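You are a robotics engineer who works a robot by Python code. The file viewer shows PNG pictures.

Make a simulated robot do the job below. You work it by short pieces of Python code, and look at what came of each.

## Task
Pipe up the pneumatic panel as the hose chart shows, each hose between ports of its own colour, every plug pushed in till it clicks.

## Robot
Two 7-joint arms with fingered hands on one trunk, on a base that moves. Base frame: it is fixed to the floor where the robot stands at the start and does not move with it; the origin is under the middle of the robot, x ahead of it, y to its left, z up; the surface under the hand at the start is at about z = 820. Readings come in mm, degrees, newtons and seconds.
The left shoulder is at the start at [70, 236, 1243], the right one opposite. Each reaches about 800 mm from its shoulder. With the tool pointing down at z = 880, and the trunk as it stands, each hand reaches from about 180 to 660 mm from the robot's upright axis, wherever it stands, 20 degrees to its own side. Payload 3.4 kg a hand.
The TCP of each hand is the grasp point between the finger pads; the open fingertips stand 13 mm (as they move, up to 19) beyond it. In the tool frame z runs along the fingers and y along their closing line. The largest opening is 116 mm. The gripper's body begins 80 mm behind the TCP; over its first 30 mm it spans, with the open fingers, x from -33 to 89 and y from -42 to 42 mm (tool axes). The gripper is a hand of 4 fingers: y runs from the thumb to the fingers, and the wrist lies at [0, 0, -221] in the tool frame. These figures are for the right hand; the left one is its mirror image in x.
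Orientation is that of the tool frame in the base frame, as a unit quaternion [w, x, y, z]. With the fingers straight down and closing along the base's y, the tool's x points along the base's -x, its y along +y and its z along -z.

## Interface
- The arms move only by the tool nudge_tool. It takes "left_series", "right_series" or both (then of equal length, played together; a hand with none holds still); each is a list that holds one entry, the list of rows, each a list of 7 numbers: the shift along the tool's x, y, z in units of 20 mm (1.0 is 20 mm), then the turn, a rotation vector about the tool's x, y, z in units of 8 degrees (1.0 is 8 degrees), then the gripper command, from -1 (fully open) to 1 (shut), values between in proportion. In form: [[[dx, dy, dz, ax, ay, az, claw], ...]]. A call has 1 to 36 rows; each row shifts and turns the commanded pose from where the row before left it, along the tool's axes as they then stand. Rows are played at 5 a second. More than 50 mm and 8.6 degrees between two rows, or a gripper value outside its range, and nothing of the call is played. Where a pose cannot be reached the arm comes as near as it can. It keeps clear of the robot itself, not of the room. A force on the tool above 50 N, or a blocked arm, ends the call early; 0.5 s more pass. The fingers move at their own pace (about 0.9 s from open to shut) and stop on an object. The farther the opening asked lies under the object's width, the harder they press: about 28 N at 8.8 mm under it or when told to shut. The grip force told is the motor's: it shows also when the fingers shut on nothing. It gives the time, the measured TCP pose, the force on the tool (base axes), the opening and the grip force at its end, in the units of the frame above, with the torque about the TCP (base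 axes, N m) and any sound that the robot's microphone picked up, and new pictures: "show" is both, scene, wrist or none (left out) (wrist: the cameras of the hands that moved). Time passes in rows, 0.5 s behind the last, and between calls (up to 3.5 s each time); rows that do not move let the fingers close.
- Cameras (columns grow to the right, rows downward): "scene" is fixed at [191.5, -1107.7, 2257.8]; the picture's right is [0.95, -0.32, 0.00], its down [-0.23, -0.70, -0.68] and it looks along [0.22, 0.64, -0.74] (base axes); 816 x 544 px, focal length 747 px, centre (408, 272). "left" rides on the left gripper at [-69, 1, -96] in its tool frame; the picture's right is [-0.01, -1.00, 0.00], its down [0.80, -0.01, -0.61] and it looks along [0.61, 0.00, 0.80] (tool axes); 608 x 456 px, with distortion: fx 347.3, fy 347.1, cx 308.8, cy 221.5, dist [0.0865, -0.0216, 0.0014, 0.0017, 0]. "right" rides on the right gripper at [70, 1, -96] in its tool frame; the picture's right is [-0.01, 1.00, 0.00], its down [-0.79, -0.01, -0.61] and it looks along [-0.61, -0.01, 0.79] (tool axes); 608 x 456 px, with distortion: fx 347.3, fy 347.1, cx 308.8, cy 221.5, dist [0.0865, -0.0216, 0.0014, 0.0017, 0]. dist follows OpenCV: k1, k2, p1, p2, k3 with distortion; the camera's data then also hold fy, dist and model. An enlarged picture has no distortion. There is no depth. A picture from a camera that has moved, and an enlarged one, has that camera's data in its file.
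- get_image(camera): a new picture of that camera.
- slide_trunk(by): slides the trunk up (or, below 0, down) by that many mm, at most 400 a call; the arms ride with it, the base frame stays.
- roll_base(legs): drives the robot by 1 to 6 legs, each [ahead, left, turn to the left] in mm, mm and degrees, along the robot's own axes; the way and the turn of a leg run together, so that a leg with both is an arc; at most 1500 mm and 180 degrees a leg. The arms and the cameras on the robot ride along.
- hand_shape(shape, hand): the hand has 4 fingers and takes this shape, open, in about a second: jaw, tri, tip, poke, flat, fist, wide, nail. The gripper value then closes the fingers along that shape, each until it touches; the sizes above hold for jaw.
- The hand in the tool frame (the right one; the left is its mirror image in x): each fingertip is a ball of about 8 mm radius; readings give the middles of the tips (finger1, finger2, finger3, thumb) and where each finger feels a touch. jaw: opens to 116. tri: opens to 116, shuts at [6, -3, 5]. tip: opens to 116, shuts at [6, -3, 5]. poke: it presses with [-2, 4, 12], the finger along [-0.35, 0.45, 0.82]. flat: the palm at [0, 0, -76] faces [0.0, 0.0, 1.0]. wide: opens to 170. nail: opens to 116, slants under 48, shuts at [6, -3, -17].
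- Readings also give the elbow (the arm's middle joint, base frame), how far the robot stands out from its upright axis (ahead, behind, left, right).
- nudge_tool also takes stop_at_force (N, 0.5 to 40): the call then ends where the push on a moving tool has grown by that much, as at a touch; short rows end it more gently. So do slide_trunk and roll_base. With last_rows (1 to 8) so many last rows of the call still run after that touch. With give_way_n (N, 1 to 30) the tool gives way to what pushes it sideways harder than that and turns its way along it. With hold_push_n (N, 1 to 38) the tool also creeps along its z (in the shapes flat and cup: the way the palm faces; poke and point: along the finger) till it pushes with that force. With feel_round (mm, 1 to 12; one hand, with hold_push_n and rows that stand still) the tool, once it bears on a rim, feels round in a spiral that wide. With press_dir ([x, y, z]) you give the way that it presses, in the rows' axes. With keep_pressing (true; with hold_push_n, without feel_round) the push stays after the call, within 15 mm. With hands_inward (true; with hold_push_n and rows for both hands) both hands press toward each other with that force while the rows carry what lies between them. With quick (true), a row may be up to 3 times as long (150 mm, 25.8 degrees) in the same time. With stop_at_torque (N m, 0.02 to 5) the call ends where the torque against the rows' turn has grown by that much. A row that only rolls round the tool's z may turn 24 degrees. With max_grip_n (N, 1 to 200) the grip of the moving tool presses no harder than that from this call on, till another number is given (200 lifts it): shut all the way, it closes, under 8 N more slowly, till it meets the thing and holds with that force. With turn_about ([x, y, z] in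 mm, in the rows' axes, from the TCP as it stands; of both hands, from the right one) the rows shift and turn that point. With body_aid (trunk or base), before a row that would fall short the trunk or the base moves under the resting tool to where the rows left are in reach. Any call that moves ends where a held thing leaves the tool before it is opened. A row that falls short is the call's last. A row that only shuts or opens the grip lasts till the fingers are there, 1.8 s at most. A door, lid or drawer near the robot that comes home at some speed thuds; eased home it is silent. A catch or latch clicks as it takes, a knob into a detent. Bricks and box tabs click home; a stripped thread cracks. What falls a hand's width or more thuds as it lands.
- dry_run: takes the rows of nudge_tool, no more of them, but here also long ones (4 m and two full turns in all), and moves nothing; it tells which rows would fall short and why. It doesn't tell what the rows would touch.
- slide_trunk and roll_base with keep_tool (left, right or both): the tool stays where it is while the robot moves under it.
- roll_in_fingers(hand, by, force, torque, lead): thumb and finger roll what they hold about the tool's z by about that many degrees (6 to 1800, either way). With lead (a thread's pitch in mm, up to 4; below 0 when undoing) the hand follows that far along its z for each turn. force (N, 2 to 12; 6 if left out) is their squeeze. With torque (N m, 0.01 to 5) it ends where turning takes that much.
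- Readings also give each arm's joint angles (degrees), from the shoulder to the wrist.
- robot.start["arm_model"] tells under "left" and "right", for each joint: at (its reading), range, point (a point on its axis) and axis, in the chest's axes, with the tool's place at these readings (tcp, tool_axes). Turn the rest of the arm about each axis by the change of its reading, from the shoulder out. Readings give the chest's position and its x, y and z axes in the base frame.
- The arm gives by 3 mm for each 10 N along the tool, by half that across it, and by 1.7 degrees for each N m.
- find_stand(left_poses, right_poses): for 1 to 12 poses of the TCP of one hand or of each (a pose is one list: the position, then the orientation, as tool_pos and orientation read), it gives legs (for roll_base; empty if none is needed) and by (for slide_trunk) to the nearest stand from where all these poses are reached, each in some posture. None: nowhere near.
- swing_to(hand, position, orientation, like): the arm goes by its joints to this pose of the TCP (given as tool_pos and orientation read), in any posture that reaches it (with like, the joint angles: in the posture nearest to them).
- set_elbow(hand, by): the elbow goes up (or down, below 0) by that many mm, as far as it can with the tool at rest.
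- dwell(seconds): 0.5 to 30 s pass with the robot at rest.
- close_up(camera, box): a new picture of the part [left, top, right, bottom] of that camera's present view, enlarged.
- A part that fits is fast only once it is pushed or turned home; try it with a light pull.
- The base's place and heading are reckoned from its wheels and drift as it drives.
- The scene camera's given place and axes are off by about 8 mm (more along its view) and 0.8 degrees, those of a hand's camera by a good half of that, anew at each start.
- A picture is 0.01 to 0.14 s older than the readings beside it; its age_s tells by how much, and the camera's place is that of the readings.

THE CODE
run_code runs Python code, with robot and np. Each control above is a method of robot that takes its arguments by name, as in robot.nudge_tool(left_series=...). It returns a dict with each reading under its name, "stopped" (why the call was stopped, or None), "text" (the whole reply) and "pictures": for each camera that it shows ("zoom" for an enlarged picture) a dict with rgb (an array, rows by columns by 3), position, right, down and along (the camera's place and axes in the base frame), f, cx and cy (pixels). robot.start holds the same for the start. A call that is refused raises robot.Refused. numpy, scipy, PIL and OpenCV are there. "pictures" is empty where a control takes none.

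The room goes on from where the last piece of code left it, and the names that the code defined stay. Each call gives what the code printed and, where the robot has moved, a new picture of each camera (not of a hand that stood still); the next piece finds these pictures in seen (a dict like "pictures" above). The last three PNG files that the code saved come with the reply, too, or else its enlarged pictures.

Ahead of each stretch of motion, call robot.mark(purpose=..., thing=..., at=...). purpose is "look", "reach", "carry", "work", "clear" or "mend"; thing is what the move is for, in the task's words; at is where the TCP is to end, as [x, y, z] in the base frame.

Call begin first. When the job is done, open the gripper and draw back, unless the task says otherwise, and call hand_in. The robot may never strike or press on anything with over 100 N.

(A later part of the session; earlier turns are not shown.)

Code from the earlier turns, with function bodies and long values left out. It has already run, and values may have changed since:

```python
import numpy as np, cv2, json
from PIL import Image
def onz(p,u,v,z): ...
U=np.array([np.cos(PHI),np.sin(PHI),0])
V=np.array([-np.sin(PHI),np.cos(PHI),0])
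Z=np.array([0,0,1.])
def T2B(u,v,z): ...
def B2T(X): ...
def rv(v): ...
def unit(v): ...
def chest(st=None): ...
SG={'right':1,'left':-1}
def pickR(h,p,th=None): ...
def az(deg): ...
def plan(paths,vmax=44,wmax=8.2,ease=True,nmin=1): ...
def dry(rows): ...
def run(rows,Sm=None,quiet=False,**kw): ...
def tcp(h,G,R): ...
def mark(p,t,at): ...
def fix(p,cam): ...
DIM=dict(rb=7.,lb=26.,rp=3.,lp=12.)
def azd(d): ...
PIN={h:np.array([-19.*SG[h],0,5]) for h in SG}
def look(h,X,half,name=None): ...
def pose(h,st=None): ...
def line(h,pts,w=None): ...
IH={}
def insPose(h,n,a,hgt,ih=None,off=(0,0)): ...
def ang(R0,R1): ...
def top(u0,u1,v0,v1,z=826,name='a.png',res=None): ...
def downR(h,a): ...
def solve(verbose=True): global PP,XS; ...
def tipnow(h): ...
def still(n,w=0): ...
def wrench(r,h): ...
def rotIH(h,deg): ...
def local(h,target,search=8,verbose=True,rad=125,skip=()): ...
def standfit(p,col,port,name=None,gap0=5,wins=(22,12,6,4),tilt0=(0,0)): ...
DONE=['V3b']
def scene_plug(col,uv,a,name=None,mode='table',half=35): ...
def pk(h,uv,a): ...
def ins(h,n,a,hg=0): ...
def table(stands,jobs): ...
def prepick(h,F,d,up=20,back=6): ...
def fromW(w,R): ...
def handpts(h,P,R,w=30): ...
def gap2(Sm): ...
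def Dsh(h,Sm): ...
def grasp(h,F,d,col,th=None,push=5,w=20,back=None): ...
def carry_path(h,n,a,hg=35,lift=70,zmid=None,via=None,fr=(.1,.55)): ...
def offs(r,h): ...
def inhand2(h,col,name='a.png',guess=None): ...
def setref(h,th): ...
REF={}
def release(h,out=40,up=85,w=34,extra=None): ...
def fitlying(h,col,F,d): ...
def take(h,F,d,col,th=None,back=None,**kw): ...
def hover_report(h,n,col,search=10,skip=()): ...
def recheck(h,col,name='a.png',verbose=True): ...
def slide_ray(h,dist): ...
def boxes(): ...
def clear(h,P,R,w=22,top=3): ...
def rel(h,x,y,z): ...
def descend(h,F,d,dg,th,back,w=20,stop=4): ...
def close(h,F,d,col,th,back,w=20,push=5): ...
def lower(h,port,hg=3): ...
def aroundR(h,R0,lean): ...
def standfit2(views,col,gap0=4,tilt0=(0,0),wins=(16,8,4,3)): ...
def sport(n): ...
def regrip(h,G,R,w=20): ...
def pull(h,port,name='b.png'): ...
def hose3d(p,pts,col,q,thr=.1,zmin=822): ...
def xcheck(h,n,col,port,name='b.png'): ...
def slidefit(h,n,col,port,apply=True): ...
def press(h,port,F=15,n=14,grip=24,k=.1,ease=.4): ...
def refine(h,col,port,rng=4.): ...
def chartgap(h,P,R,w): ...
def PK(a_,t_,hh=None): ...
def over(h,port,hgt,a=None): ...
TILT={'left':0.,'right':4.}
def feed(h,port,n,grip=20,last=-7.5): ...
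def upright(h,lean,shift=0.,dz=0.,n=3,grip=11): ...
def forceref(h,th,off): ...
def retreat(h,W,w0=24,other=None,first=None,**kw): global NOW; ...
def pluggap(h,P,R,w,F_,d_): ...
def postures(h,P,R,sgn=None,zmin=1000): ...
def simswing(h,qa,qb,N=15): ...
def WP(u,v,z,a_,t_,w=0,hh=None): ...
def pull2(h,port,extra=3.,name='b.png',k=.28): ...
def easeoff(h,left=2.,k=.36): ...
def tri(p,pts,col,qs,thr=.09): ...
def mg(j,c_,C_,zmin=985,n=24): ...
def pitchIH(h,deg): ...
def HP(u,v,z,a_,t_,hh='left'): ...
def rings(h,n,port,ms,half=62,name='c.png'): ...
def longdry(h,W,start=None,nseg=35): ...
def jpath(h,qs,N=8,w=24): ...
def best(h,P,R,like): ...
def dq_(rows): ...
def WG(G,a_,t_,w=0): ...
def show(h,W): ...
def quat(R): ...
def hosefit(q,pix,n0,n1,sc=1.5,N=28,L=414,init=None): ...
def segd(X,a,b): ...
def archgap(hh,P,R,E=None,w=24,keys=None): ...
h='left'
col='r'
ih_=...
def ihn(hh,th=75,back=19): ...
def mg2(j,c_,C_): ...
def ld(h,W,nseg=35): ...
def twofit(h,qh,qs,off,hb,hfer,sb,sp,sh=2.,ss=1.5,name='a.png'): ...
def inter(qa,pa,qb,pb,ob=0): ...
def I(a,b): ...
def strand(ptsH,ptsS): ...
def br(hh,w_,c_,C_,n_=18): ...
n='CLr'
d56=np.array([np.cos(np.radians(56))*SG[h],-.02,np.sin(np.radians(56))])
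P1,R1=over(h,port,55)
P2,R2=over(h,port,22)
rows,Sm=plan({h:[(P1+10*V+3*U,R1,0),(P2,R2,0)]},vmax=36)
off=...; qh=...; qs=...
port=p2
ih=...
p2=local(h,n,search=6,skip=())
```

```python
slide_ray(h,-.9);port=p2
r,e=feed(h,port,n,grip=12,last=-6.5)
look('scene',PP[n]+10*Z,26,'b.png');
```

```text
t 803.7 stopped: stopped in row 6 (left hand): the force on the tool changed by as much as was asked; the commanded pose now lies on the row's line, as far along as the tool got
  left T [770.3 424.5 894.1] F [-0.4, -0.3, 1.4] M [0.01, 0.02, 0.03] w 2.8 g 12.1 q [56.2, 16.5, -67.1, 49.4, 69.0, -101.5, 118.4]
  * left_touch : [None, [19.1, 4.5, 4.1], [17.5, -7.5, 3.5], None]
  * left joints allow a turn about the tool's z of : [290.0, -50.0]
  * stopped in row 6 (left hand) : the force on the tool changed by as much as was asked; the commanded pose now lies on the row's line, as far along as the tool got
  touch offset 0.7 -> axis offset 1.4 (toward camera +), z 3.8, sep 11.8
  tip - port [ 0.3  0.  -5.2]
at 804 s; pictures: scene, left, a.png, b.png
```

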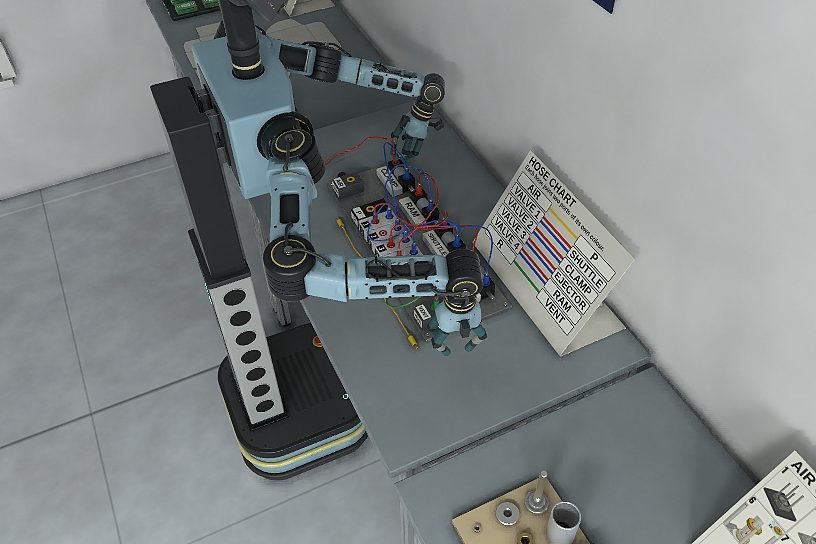

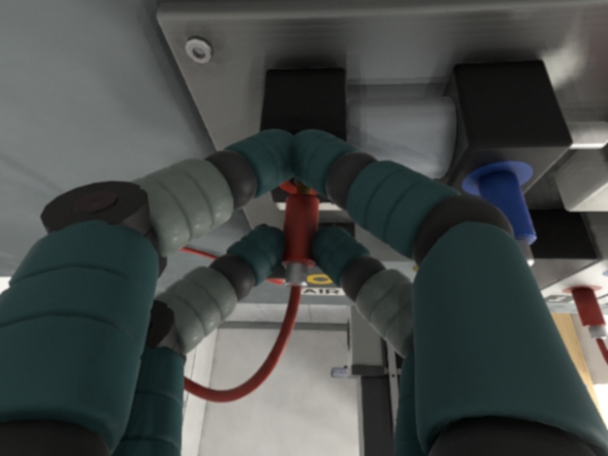

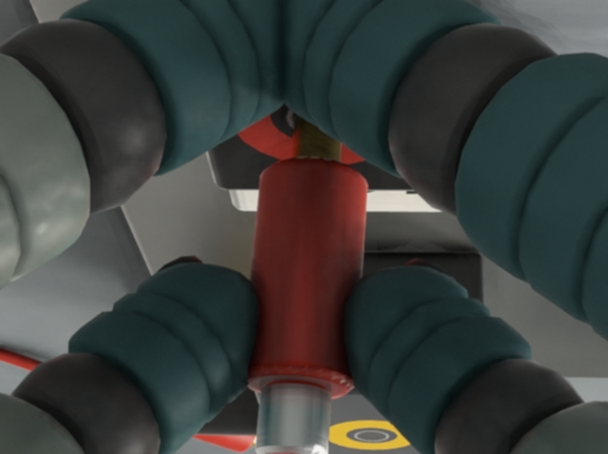

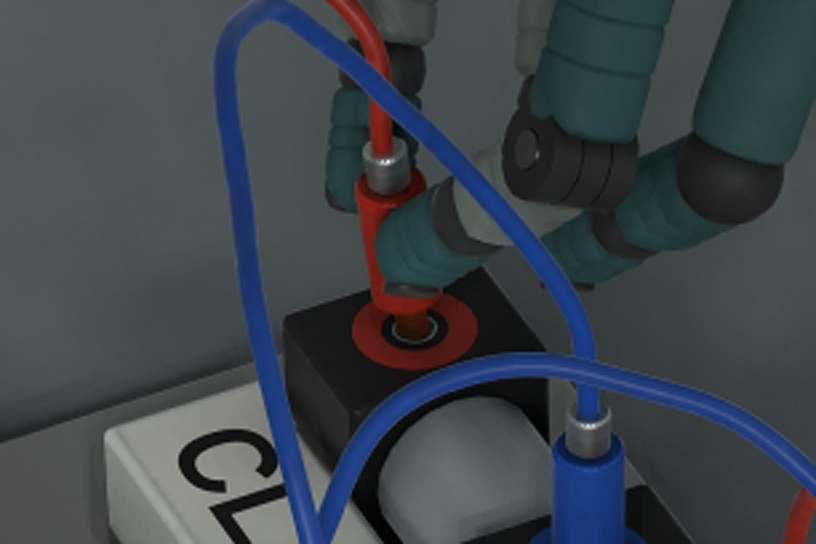

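```python
P0,R0=pose(h);a_=unit(R0[:,0]*SG[h]*[1,1,0]);G0=P0+R0@PIN[h];l0=np.degrees(np.arccos(-R0[2,2]));print(l0)
pts=[]
for i in range(1,5):
    f=i/4;R=rv(np.cross(Z,a_)*np.radians(17-l0)*f)@R0;pts.append((tcp(h,G0+min(1,1.5*f)*(3.8*a_-1.0*V)-1.4*f*Z,R),R,0))
rows,Sm=line(h,pts);r=run(rows,max_grip_n=11);offs(r,h);TILT[h]=0
P,R=pose(h);print(np.degrees(np.arccos(-R[2,2])),B2T(P+R@PIN[h]-port))
look('scene',PP[n]+10*Z,26,'b.png');look(h,port+15*Z,26,'a.png');
```

```text
26.519610600049393
t 805.2 stopped: None
  left T [773.9 423.4 895.3] F [-1.7, -1.0, 2.0] M [0.0, 0.1, -0.02] w 3.0 g 10.8 q [53.1, 24.0, -66.2, 65.6, 65.9, -96.9, 125.3]
  * left_touch : [None, [19.1, 4.6, 4.4], [18.5, -8.3, 4.0], None]
  * left joints allow a turn about the tool's z of : [300.0, -50.0]
  touch offset 0.2 -> axis offset 0.4 (toward camera +), z 4.2, sep 11.8
17.442267075769387 [-3.9  0.6 23.8]
at 805 s; pictures: scene, left, b.png, a.png
```

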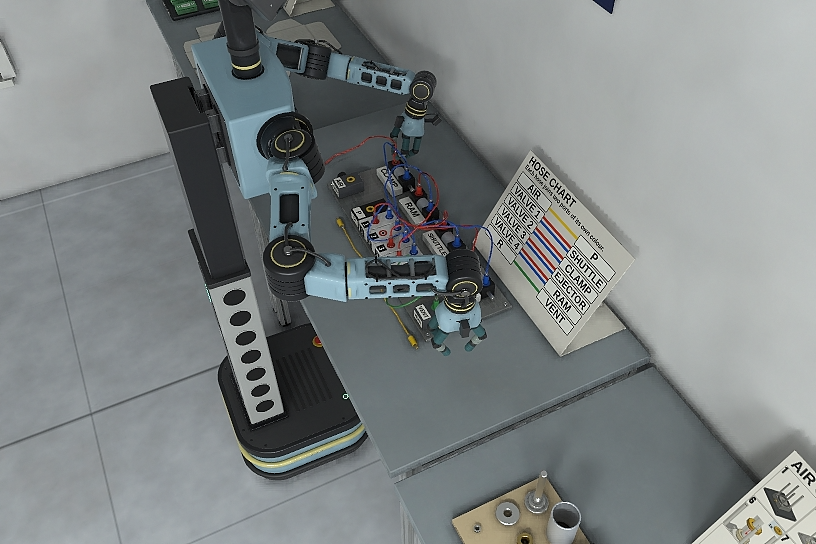

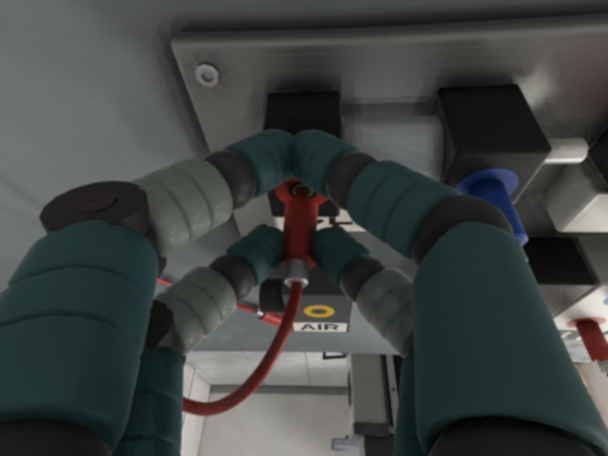

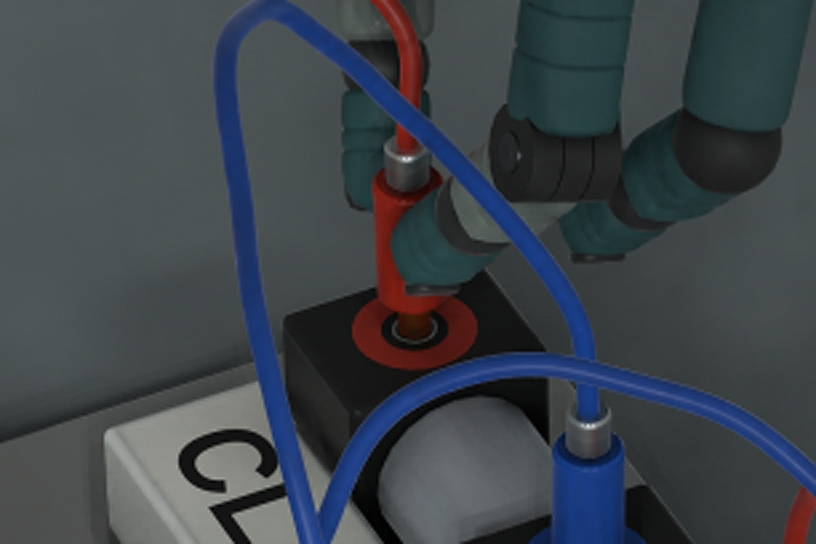

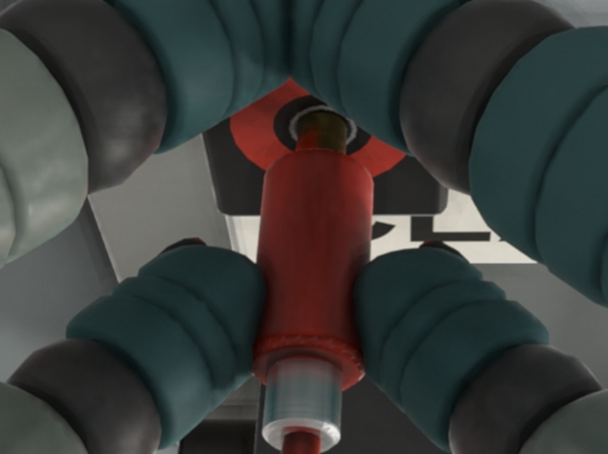

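```python
P,R=pose(h);tip0=port-4.6*Z;IH[h]=(R.T@(tip0+DIM['lp']*Z-P),R.T@(-Z))
pd=[float(x) for x in R.T@(-Z)];sft=[float(x) for x in R.T@(1.0*U-.4*V)/20]
r=run({h:[[*sft,0,0,0,1.]]+still(11)},hold_push_n=20,press_dir=pd,max_grip_n=28);offs(r,h)
print('  tip - port',B2T(tipnow(h)[0]-port),r.get('heard'));look(h,port+15*Z,26,'a.png');look('scene',PP[n]+10*Z,26,'b.png');
```

```text
t 807.7 stopped: None
  left T [773.6 421.9 885.9] F [-2.2, 1.0, 20.0] M [-0.01, 0.46, 0.0] w 3.1 g 27.8 q [52.7, 22.5, -66.5, 62.7, 65.0, -95.6, 124.0]
  * left_mean force : [-2.8, -0.15, 12.49]
  * left_touch : [None, [19.0, 4.9, 3.8], [19.4, -8.5, 3.8], None]
  * right_mean force : [0.14, 0.07, 0.12]
  * left joints allow a turn about the tool's z of : [290.0, -50.0]
  * heard : snap
  touch offset -0.2 -> axis offset -0.5 (toward camera +), z 3.8, sep 10.8
  tip - port [  0.5  -0.4 -13.9] snap
at 808 s; pictures: scene, left, a.png, b.png
```

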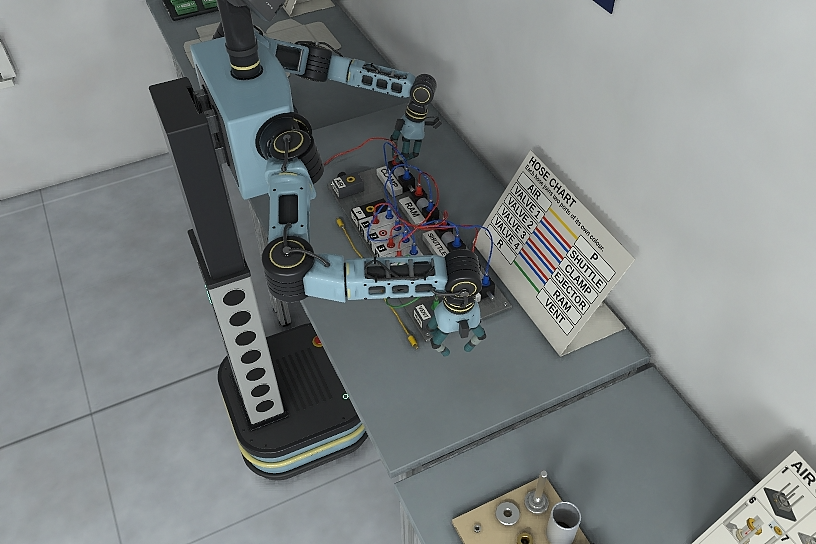

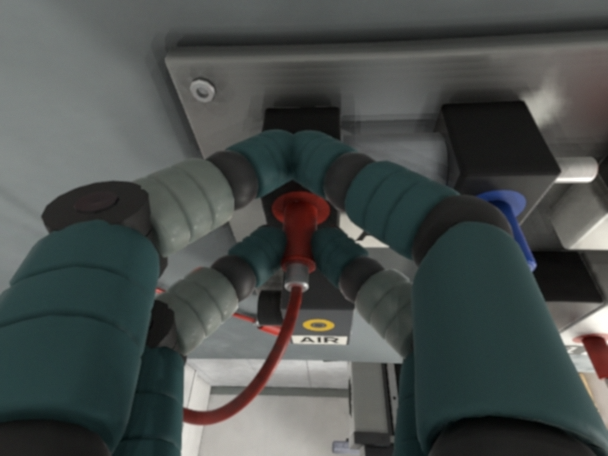

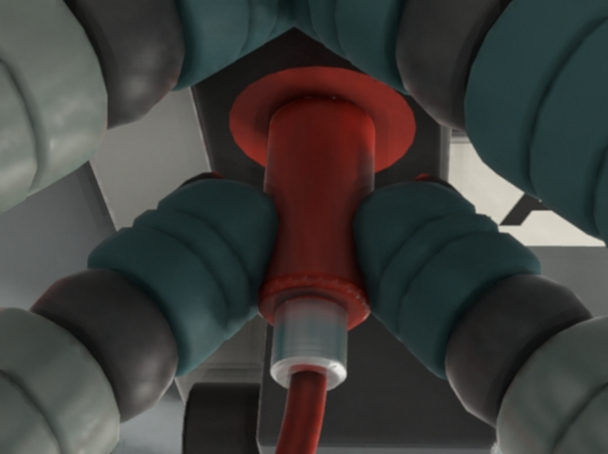

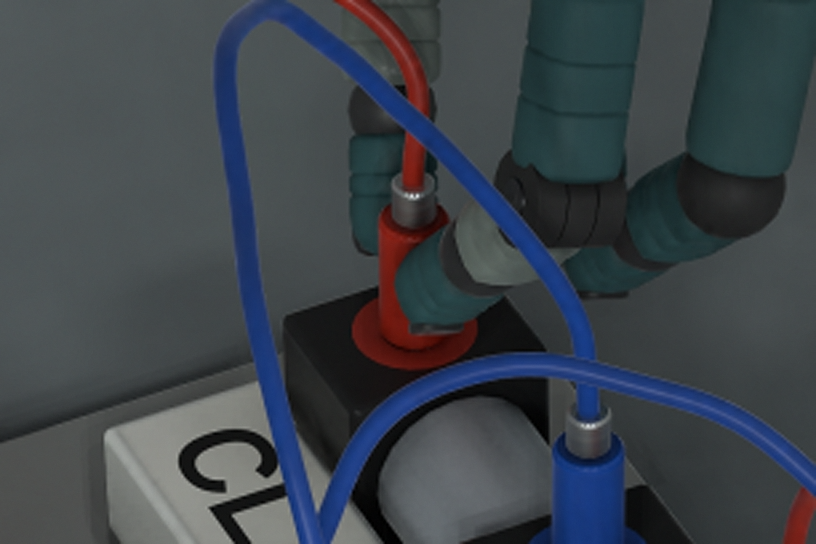

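```python
easeoff(h,left=1);r=pull(h,port,'a.png')
p=fix(robot.get_image(camera='left')['pictures']['left'],'left');print(B2T(onz(p,270,330,826)),B2T(onz(p,240,316,822)))
look(h,onz(p,262,326,826),70,'b.png');top(430,830,380,740,name='c.png');
```

```text
eased [-2.6, -2.0, 5.1]
  pull: [-2.28, -1.85, -2.79] [-2.5, -1.3, -3.9] None tip - port [  2.2   1.3 -12.6]
[480.  479.7 826. ] [511.6 507.5 822. ]
at 810 s; pictures: scene, a.png, b.png, c.png
```

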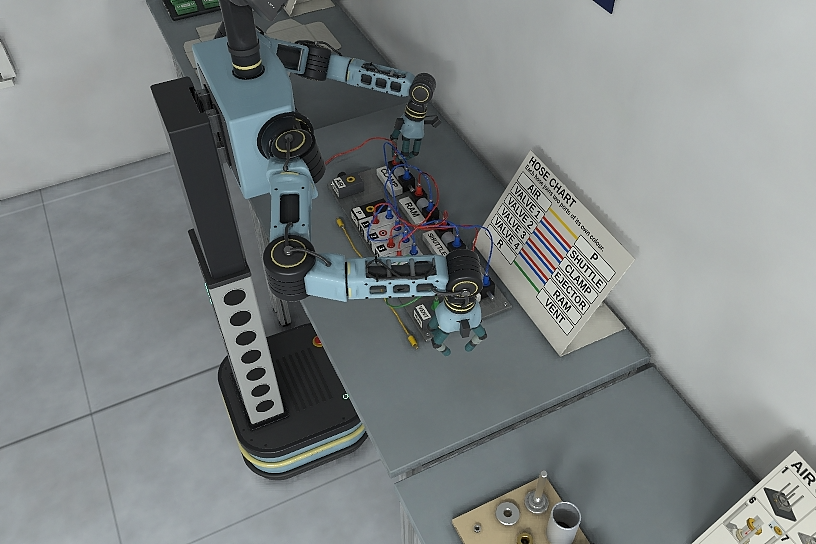

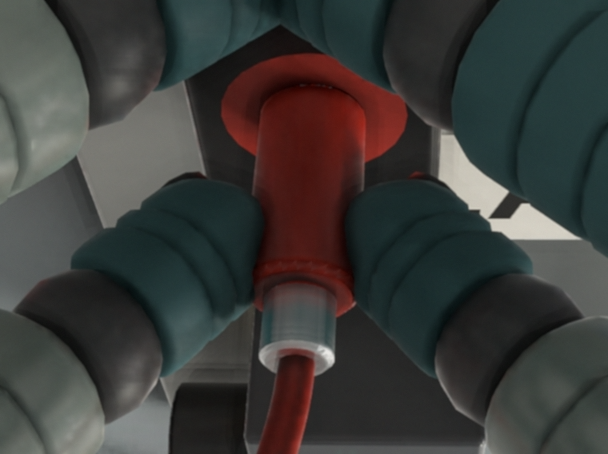

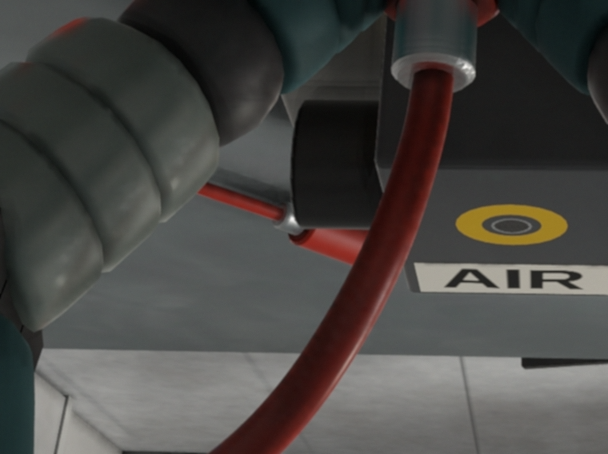

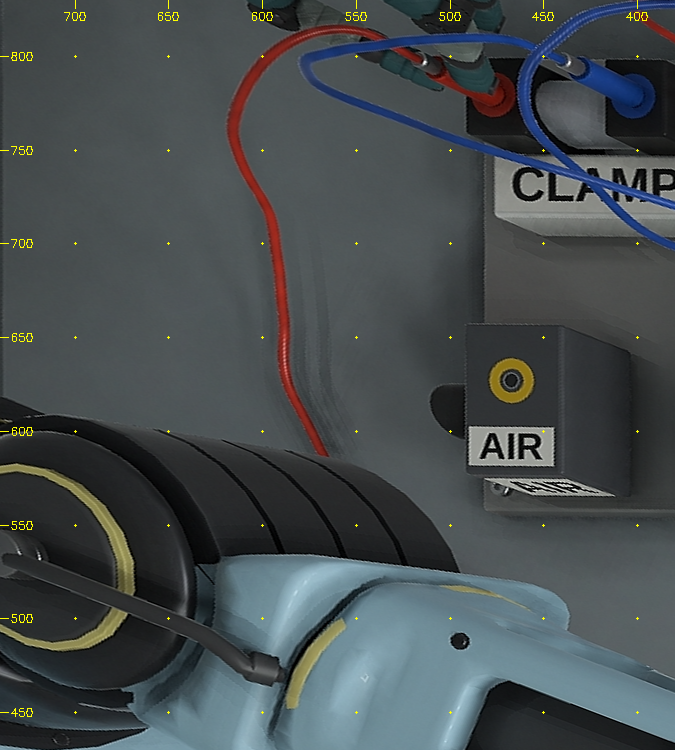

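```python
DONE.append('CLr');c,C=chest();P,R=pose(h)
first=[(P+4*U+10*Z,R,26),(P+20*U+2*V+50*Z,R,28)]
W=[WP(785,445,990,-14,-8,28),WP(700,510,1015,-60,15,28),WP(590,535,965,-100,45,28),WP(510,512,895,-118,70,26),WP(500,500,878,-120,75,26)]
rows,Sm=retreat(h,W,w0=22,first=first);print(dq_(rows))
print([archgap(h,p_,r_,None,w_)[0] for p_,r_,w_ in zip(*Sm[h])])
Wp=[WP(487,478,827,-120,75,20)]
Wc=[WP(495,480,900,-124,66),WP(530,440,1010,-138,42),WP(555,330,1010,-156,16),WP(575,230,985,-170,-6),(*insPose(h,'V2r',-174,38,ih_),0),(*insPose(h,'V2r',-174,-12,ih_),0)]
for w_ in W+Wp+Wc:br(h,w_,c,C)
print(ld(h,first+W+Wp+Wc))
```

```text
left D 313 520 clear [(45, 'airknob'), (56, 'airknob')]
gap 689
every row is in reach
[9, 16, 43, 65, 74, 80, 86, 87, 95, 108, 118, 131, 144, 152, 161, 172, 181, 189, 198, 207, 214, 216]
[785. 445. 990.] 478 (78, 'plugCLr') [(37, [91, 34, -110, 80, 99, -78, 122])]
[ 700.  510. 1015.] 321 (123, 'plugCLr') [(19, [24, 67, -32, 124, 73, -82, 76]), (16, [-38, 131, 13, 124, 107, -33, 76])]
[590. 535. 965.] 349 (117, 'airknob') [(26, [-34, 56, 18, 117, 101, -83, 0]), (26, [42, 95, -79, 117, 131, -54, -15]), (21, [-39, 126, -18, 117, 3, 41, 125]), (9, [104, -9, 137, 117, 81, 87, 73])]
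[510. 512. 895.] 444 (65, 'airknob') [(29, [2, 71, -49, 91, 135, -80, -42]), (9, [73, -6, 136, 91, 77, 106, 61])]
[500. 500. 878.] 467 (49, 'airknob') [(29, [5, 65, -53, 84, 134, -85, -45]), (7, [68, -4, 139, 84, 75, 107, 63])]
[487. 478. 827.] 493 (-2, 'plate') [(30, [5, 55, -55, 75, 129, -84, -49]), (2, [62, -2, 145, 75, 78, 101, 68])]
[495. 480. 900.] 410 (48, 'AIR') [(32, [17, 74, -66, 101, 131, -72, -38]), (5, [75, -17, 135, 101, 80, 102, 58])]
[ 530.  440. 1010.] 290 (135, 'AIR') [(12, [6, 67, -27, 132, 102, -90, 2]), (12, [-45, 130, 11, 132, 147, -46, -29])]
[ 555.  330. 1010.] 283 (124, 'plugV1r') [(10, [66, 41, -86, 133, 83, -87, 27])]
[575. 230. 985.] 338 (74, 'plugV1r') [(23, [84, 7, -106, 120, 71, -82, 38])]
[600. 182. 938.] 395 (33, 'plugV1r') [(20, [69, -2, -106, 106, 53, -89, 31])]
[600. 182. 888.] 417 (-1, 'plugV3r') [(22, [57, -1, -106, 99, 41, -89, 26]), (6, [-4, -10, -58, 99, 158, 99, 151])]
every row is in reach
at 810 s; pictures: scene
```

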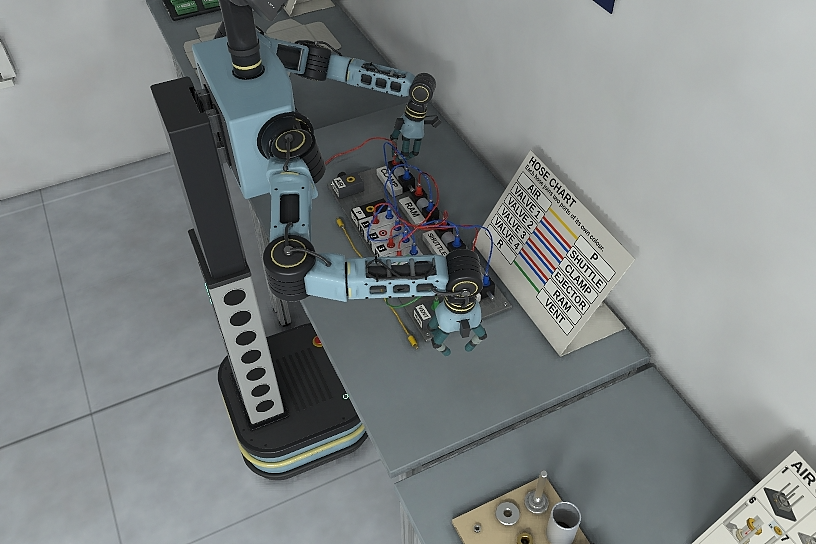

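```python
mark('clear','seated red plug at CLAMP',Sm[h][0][3]);mark('reach','other plug of the last red hose',Wp[0][0])
r=run(rows,Sm);print(r.get('heard'))
look('scene',PP['CLr']+15*Z,30,'b.png')
p=fix(robot.get_image(camera='left')['pictures']['left'],'left');Image.fromarray(p['rgb']).resize((1216,912),Image.BICUBIC).save('c.png')
```

```text
t 816.4 stopped: None
  left T [500.7 497.5 903.2] F [-0.4, -1.0, 0.0] M [-0.01, -0.02, 0.02] w 27.6 g 0.1 q [22.0, 69.5, -76.0, 86.7, 143.0, -79.3, -49.6]
  * left joints allow a turn about the tool's z of : [130.0, -230.0]
  err left [-1.2 -3.6  3.7] 0.4
None
at 816 s; pictures: scene, left, b.png, c.png
```

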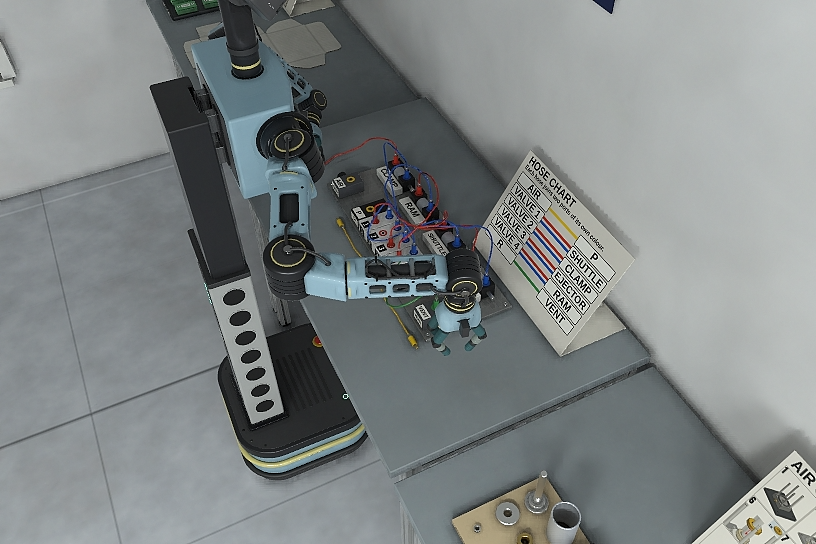

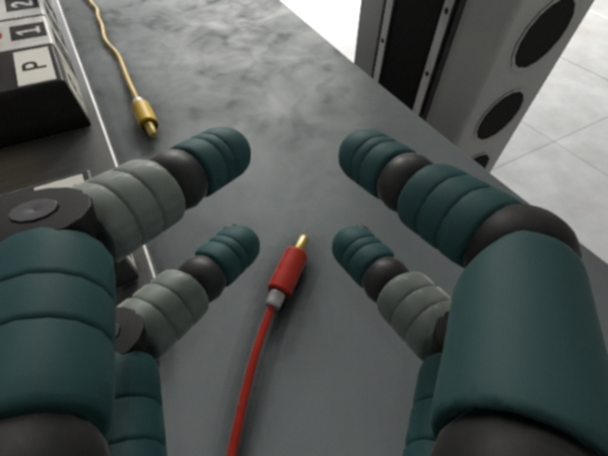

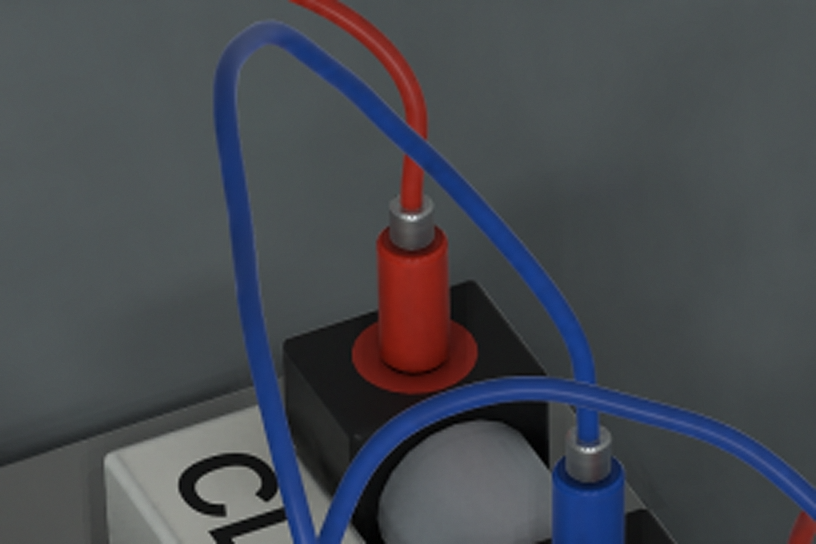

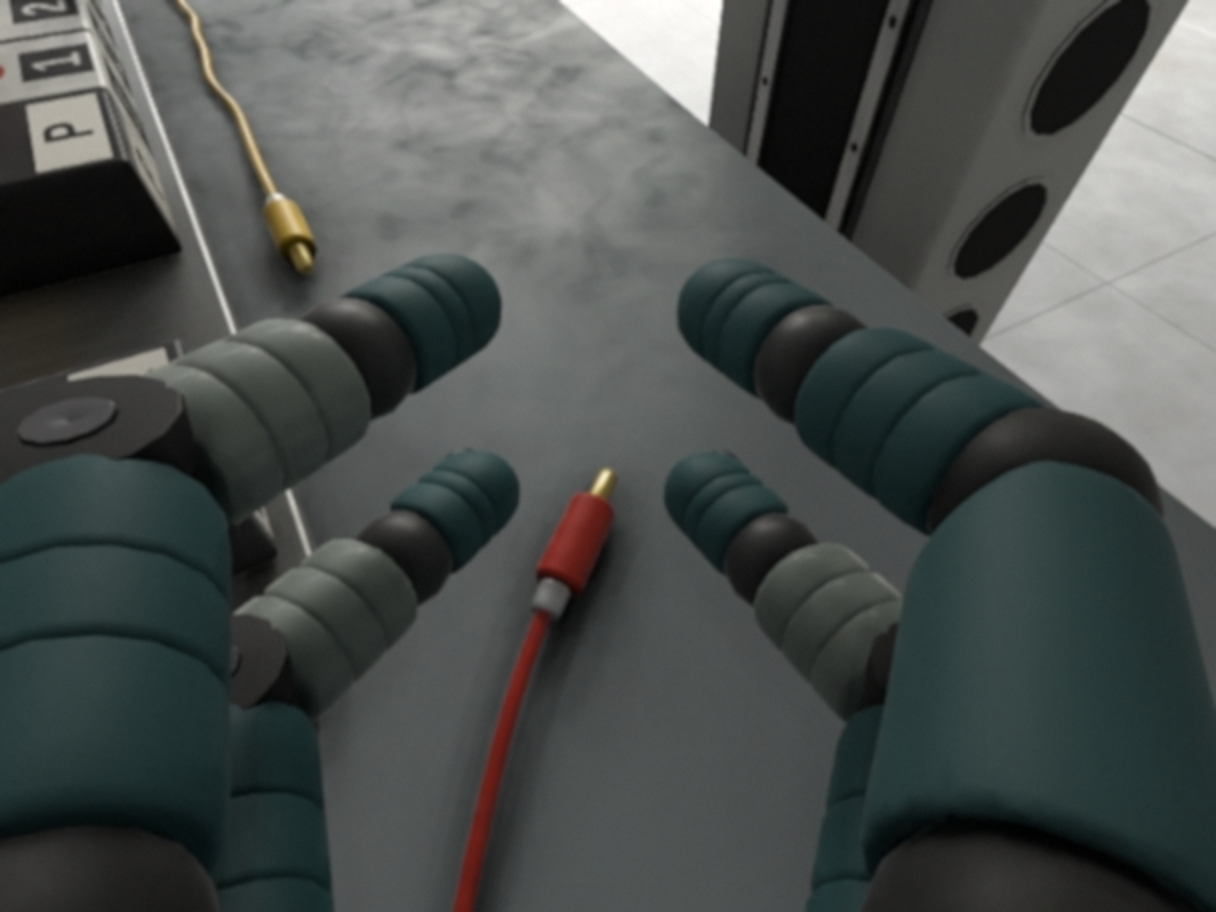

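```python
import inspect
h='left';col='r'
p=robot.get_image(camera='left')['pictures']['left']
Image.fromarray(cv2.resize(p['rgb'],None,fx=1.5,fy=1.5,interpolation=cv2.INTER_CUBIC)).save('b.png')
F,d=fitlying(h,col,T2B(478,465,826),az(-142))
```

```text
table [483.7 467.8 826. ] -140.6 (100, 33)
  free5 [483.9 468.3 827. ] -140.7 pitch 0.6 (100, 36)
  free  [484.  468.4 827.1] -140.5 (100, 35)
at 816 s; pictures: b.png, a.png
```

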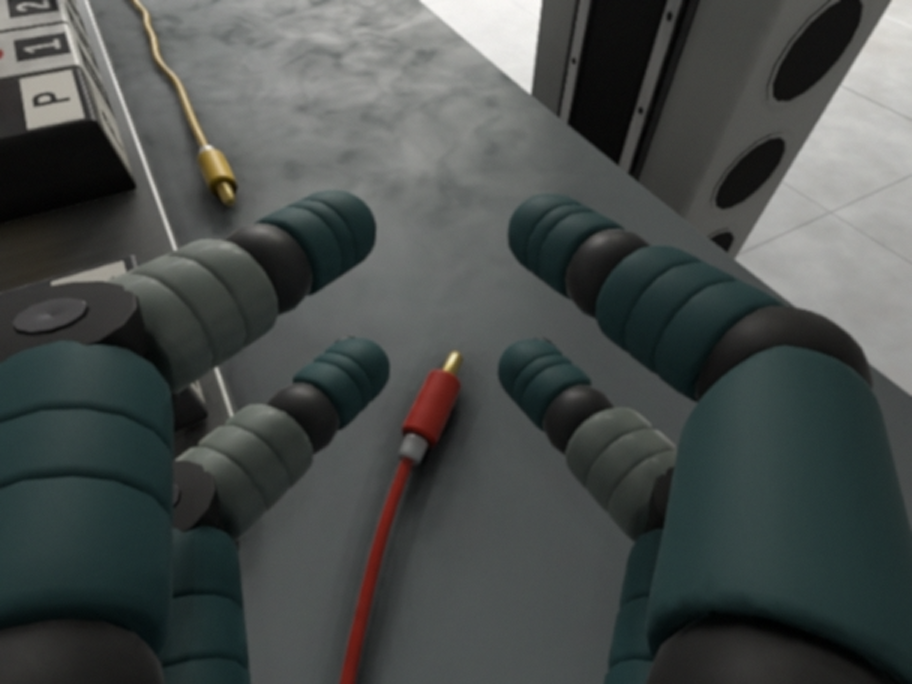

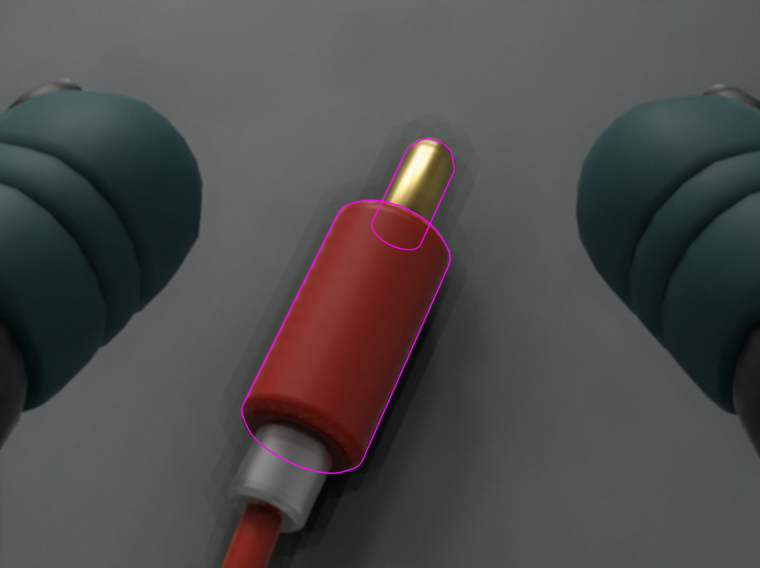

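```python
print(B2T(F),azd(d))
for a_ in(-120,-125,-130,-135,-140):
  for t_ in (75,):
    Rp=PK(a_,t_);G=F-18*unit([d[0],d[1],0]);G[2]=F[2]+2.5;T0=tcp(h,G,Rp)
    print(a_,t_,clear(h,T0,Rp,20),clear(h,T0,Rp,12))
p=robot.get_image(camera='scene')['pictures']['scene'];Image.fromarray(cv2.resize(p['rgb'],None,fx=1.5,fy=1.5,interpolation=cv2.INTER_CUBIC)).save('b.png')
```

```text
[483.9 468.2 826.8] -140.52150828520783
-120 75 [(-1, 'plate', 5), (25, 'AIR', 24), (29, 'airknob', 6)] [(1, 'plate', 5), (28, 'AIR', 24), (33, 'airknob', 6)]
-125 75 [(-2, 'plate', 5), (21, 'AIR', 24), (26, 'airknob', 6)] [(-1, 'plate', 6), (24, 'AIR', 24), (30, 'airknob', 6)]
-130 75 [(-2, 'plate', 5), (17, 'AIR', 24), (24, 'airknob', 6)] [(-1, 'plate', 6), (20, 'AIR', 24), (28, 'airknob', 6)]
-135 75 [(-1, 'plate', 6), (13, 'AIR', 24), (23, 'airknob', 7)] [(-1, 'plate', 6), (17, 'AIR', 24), (25, 'airknob', 7)]
-140 75 [(-1, 'plate', 6), (10, 'AIR', 24), (19, 'airknob', 7)] [(-1, 'plate', 6), (14, 'AIR', 24), (22, 'airknob', 7)]
at 816 s; pictures: b.png
```

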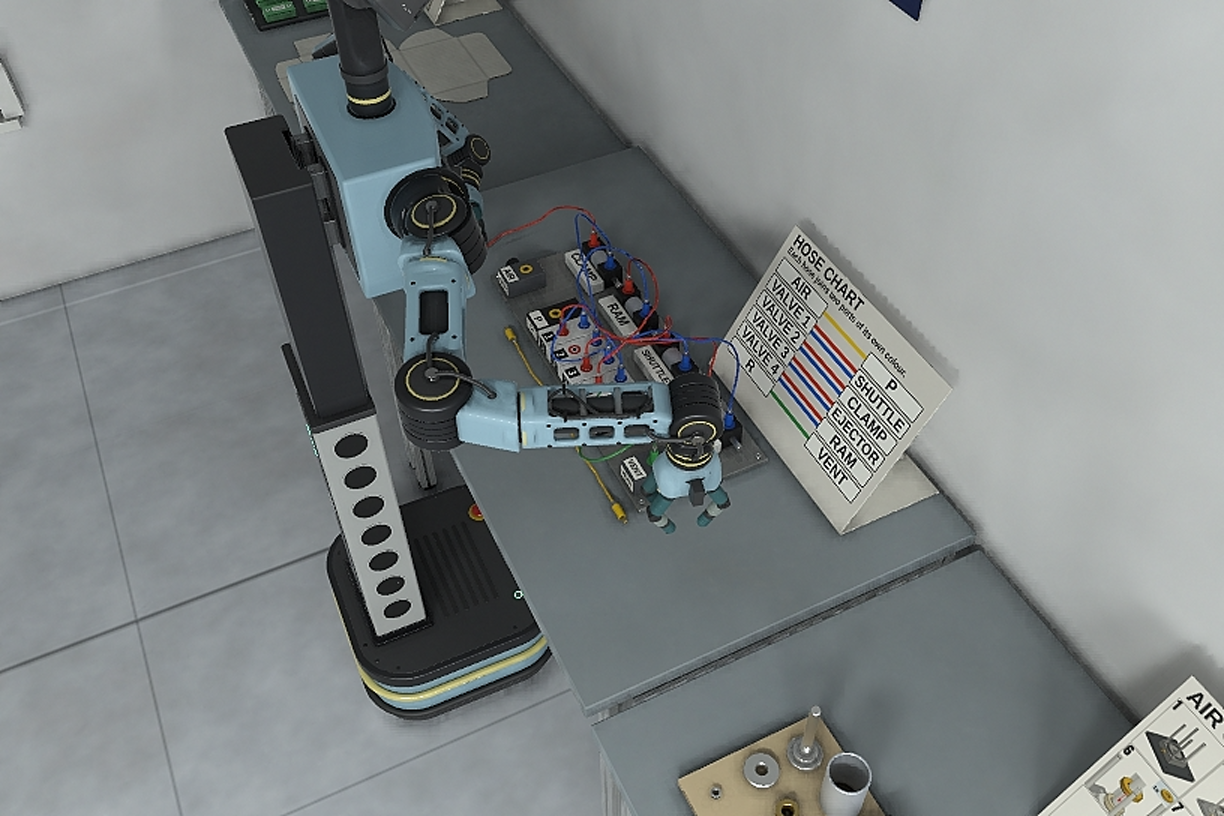

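```python
th=np.radians(73.5);dg=az(-123);back=18.5
G=F-back*unit([d[0],d[1],0]);G[2]=F[2]+2.5
mark('reach','red hose plug',tcp(h,G,pickR(h,dg,th)))
P,R=pose(h);print(B2T(P+R@PIN[h]),PIN[h])
Rp=pickR(h,dg,th);T0=tcp(h,G,Rp)
rows,Sm=line(h,[(T0+32*Z-3*d,Rp,25),(T0+16*Z-2*d,Rp,23),(T0+8*Z-d,Rp,21),(T0+3*Z,Rp,20),(T0,Rp,20)])
if dry(rows):
    r=run(rows,quiet=True,stop_at_force=4)
    P,R=pose(h);print('  pinch err',B2T(P+R@PIN[h]-G),r[h+'_ft_force'],r[h+'_torque'],r['stopped'],r.get(h+'_touch'))
```

```text
[499.  496.5 881.7] [19.  0.  5.]
5 rows; every row is in reach
  pinch err [ 0.9  0.3 -1.3] [-0.2, -1.0, -0.6] [0.01, 0.0, 0.0] None None
at 820 s; pictures: scene, left
```

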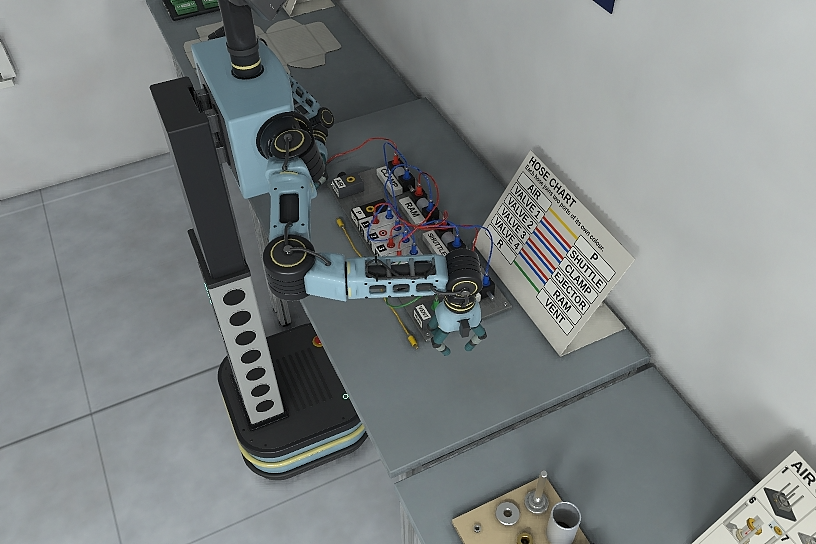

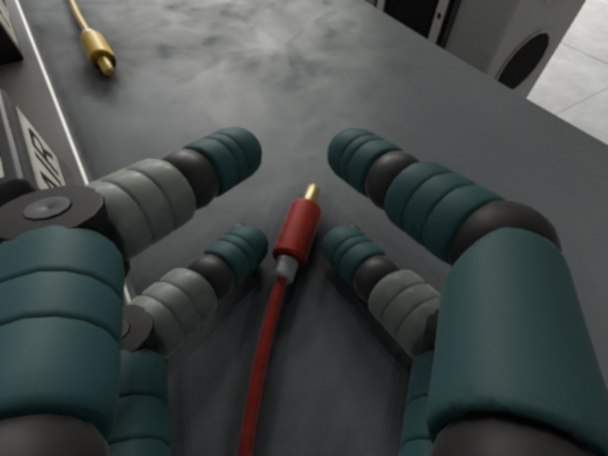

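```python
r=close(h,F,d,col,th,back,w=20,push=5)
print(IH[h])
```

```text
t 821.9 stopped: None
  left T [498.3 480.2 846.5] F [1.0, 0.3, 4.7] M [-0.08, -0.06, 0.01] w 1.0 g 11.8 q [21.6, 57.6, -76.7, 73.5, 137.7, -80.7, -52.1]
  * left_mean force : [0.74, 0.13, 3.77]
  * left_touch : [None, [21.0, 8.9, 6.6], [19.0, -5.6, 6.2], None]
  * right_mean force : [-0.11, 0.13, -0.11]
  * left joints allow a turn about the tool's z of : [120.0, -230.0]
  touch offset -1.0 -> axis offset -2.4 (toward camera +), z 6.4, sep 12.3
  pinch [499.1 479.4 825. ] behind by lying fit 18.9, above axis -1.8 [[-18.7, 6.2, 4.1], [18.6, 12.7, 5.2], [19.6, -11.9, 5.5], [-18.7, -4.3, 3.8]]
in hand F [14.8 -2.  25.2] theta 80.4 yaw -7.8 pinch behind 20.7 off-axis [ 0.8 -0.9  0. ] (62, 17)
  ref [15.1 -2.  25.7] theta 77.0 offset -0.8 behind 21.1
(array([15.1, -2. , 25.7]), array([-0.2, -0.1,  1. ]))
at 822 s; pictures: scene, left, a.png
```

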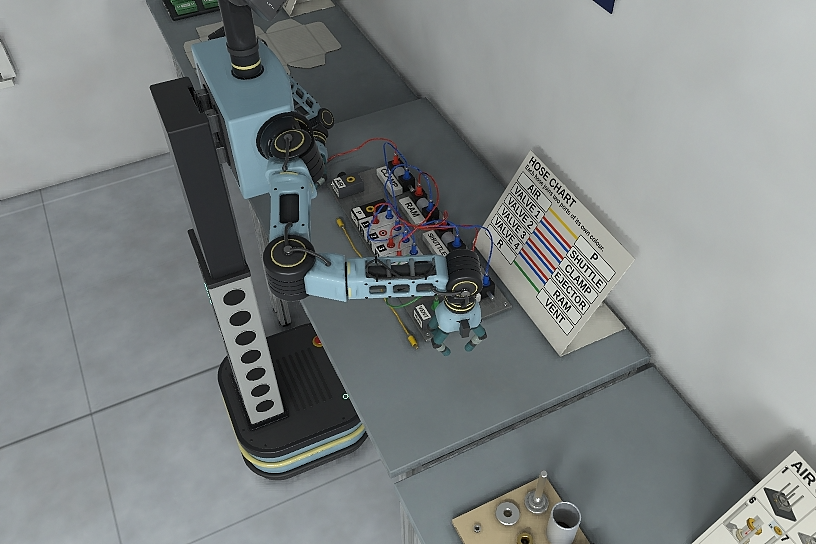

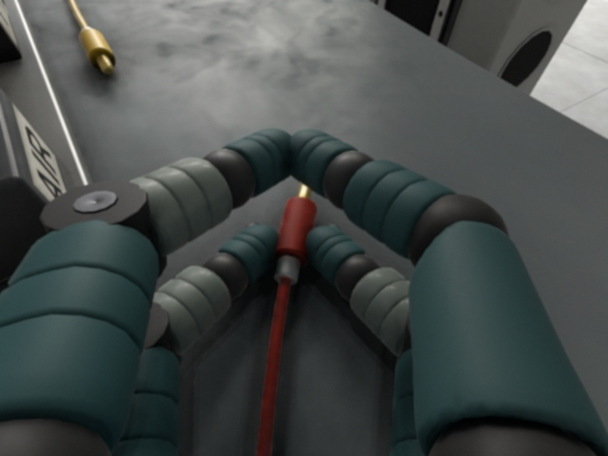

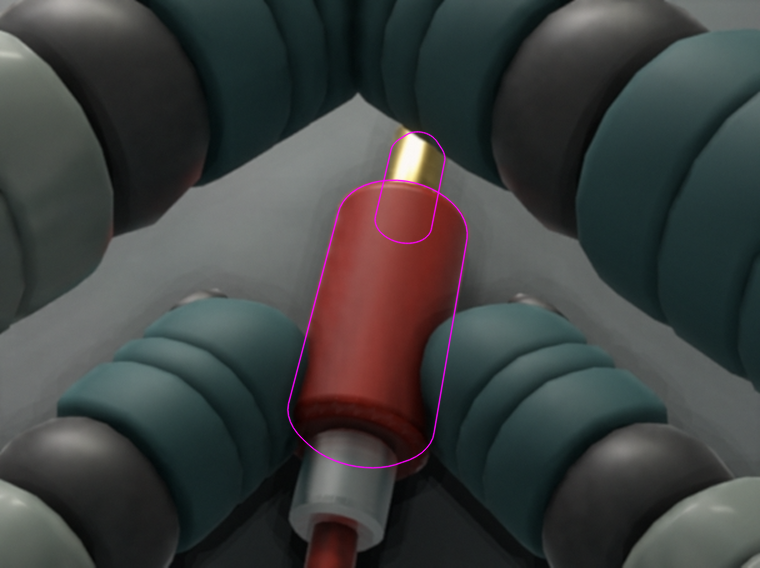

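```python
n='V2r'
P,R=pose(h)
W=[(P+10*Z,R,0),WP(495,480,900,-125,66),WP(530,440,1010,-138,42)]
rows,Sm=plan({h:W},vmax=40);dry(rows)
print([clear(h,p_,r_,10,1)[0][:2] for p_,r_ in zip(Sm[h][0],Sm[h][1])])
```

```text
7 rows; every row is in reach
[(-3, 'plate'), (16, 'plate'), (38, 'AIR'), (63, 'AIR'), (90, 'AIR'), (112, 'AIR'), (128, 'AIR'), (135, 'AIR')]
at 822 s; pictures: scene
```

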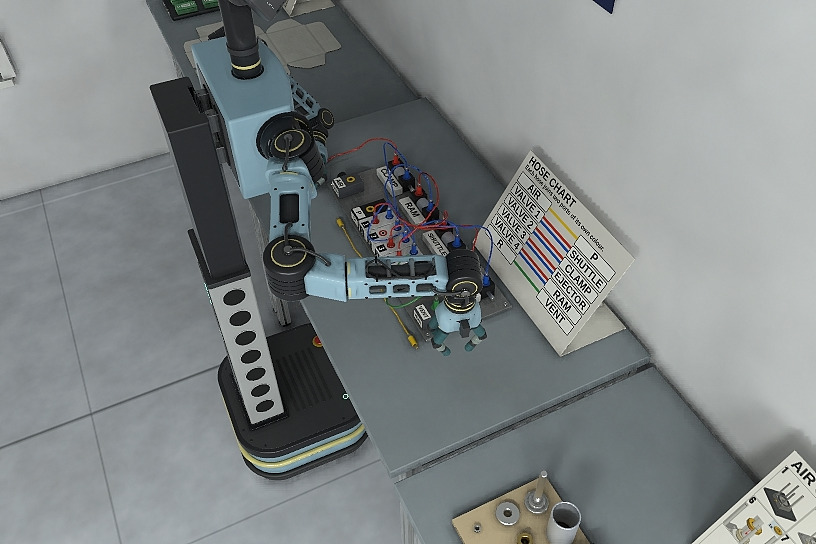

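```python
mark('carry','red hose plug to valve 2 red port',insPose(h,n,-174,45)[0])
rows,Sm=plan({h:W},vmax=32)
r=run(rows,Sm,max_grip_n=14);offs(r,h)
recheck(h,col,'a.png')
print(r.get('heard'))
q=look('scene',T2B(640,400,930),260,'b.png')
```

```text
t 824.2 stopped: None
  left T [ 522.8  434.7 1027.6] F [0.0, -1.3, -0.2] M [0.01, -0.03, 0.04] w 1.0 g 13.9 q [39.9, 77.8, -63.4, 131.9, 110.3, -77.8, -1.5]
  * left_touch : [None, [19.3, 6.9, 5.2], [18.8, -6.3, 5.3], None]
  * left joints allow a turn about the tool's z of : [170.0, -170.0]
  err left [0.9 0.8 0.2] 0.5
  touch offset -0.1 -> axis offset -0.1 (toward camera +), z 5.2, sep 11.9
  recheck: pitch -0.6 lateral 0.1 yaw 2.0 axial 0.0 67 22
None
at 824 s; pictures: scene, left, a.png, b.png
```

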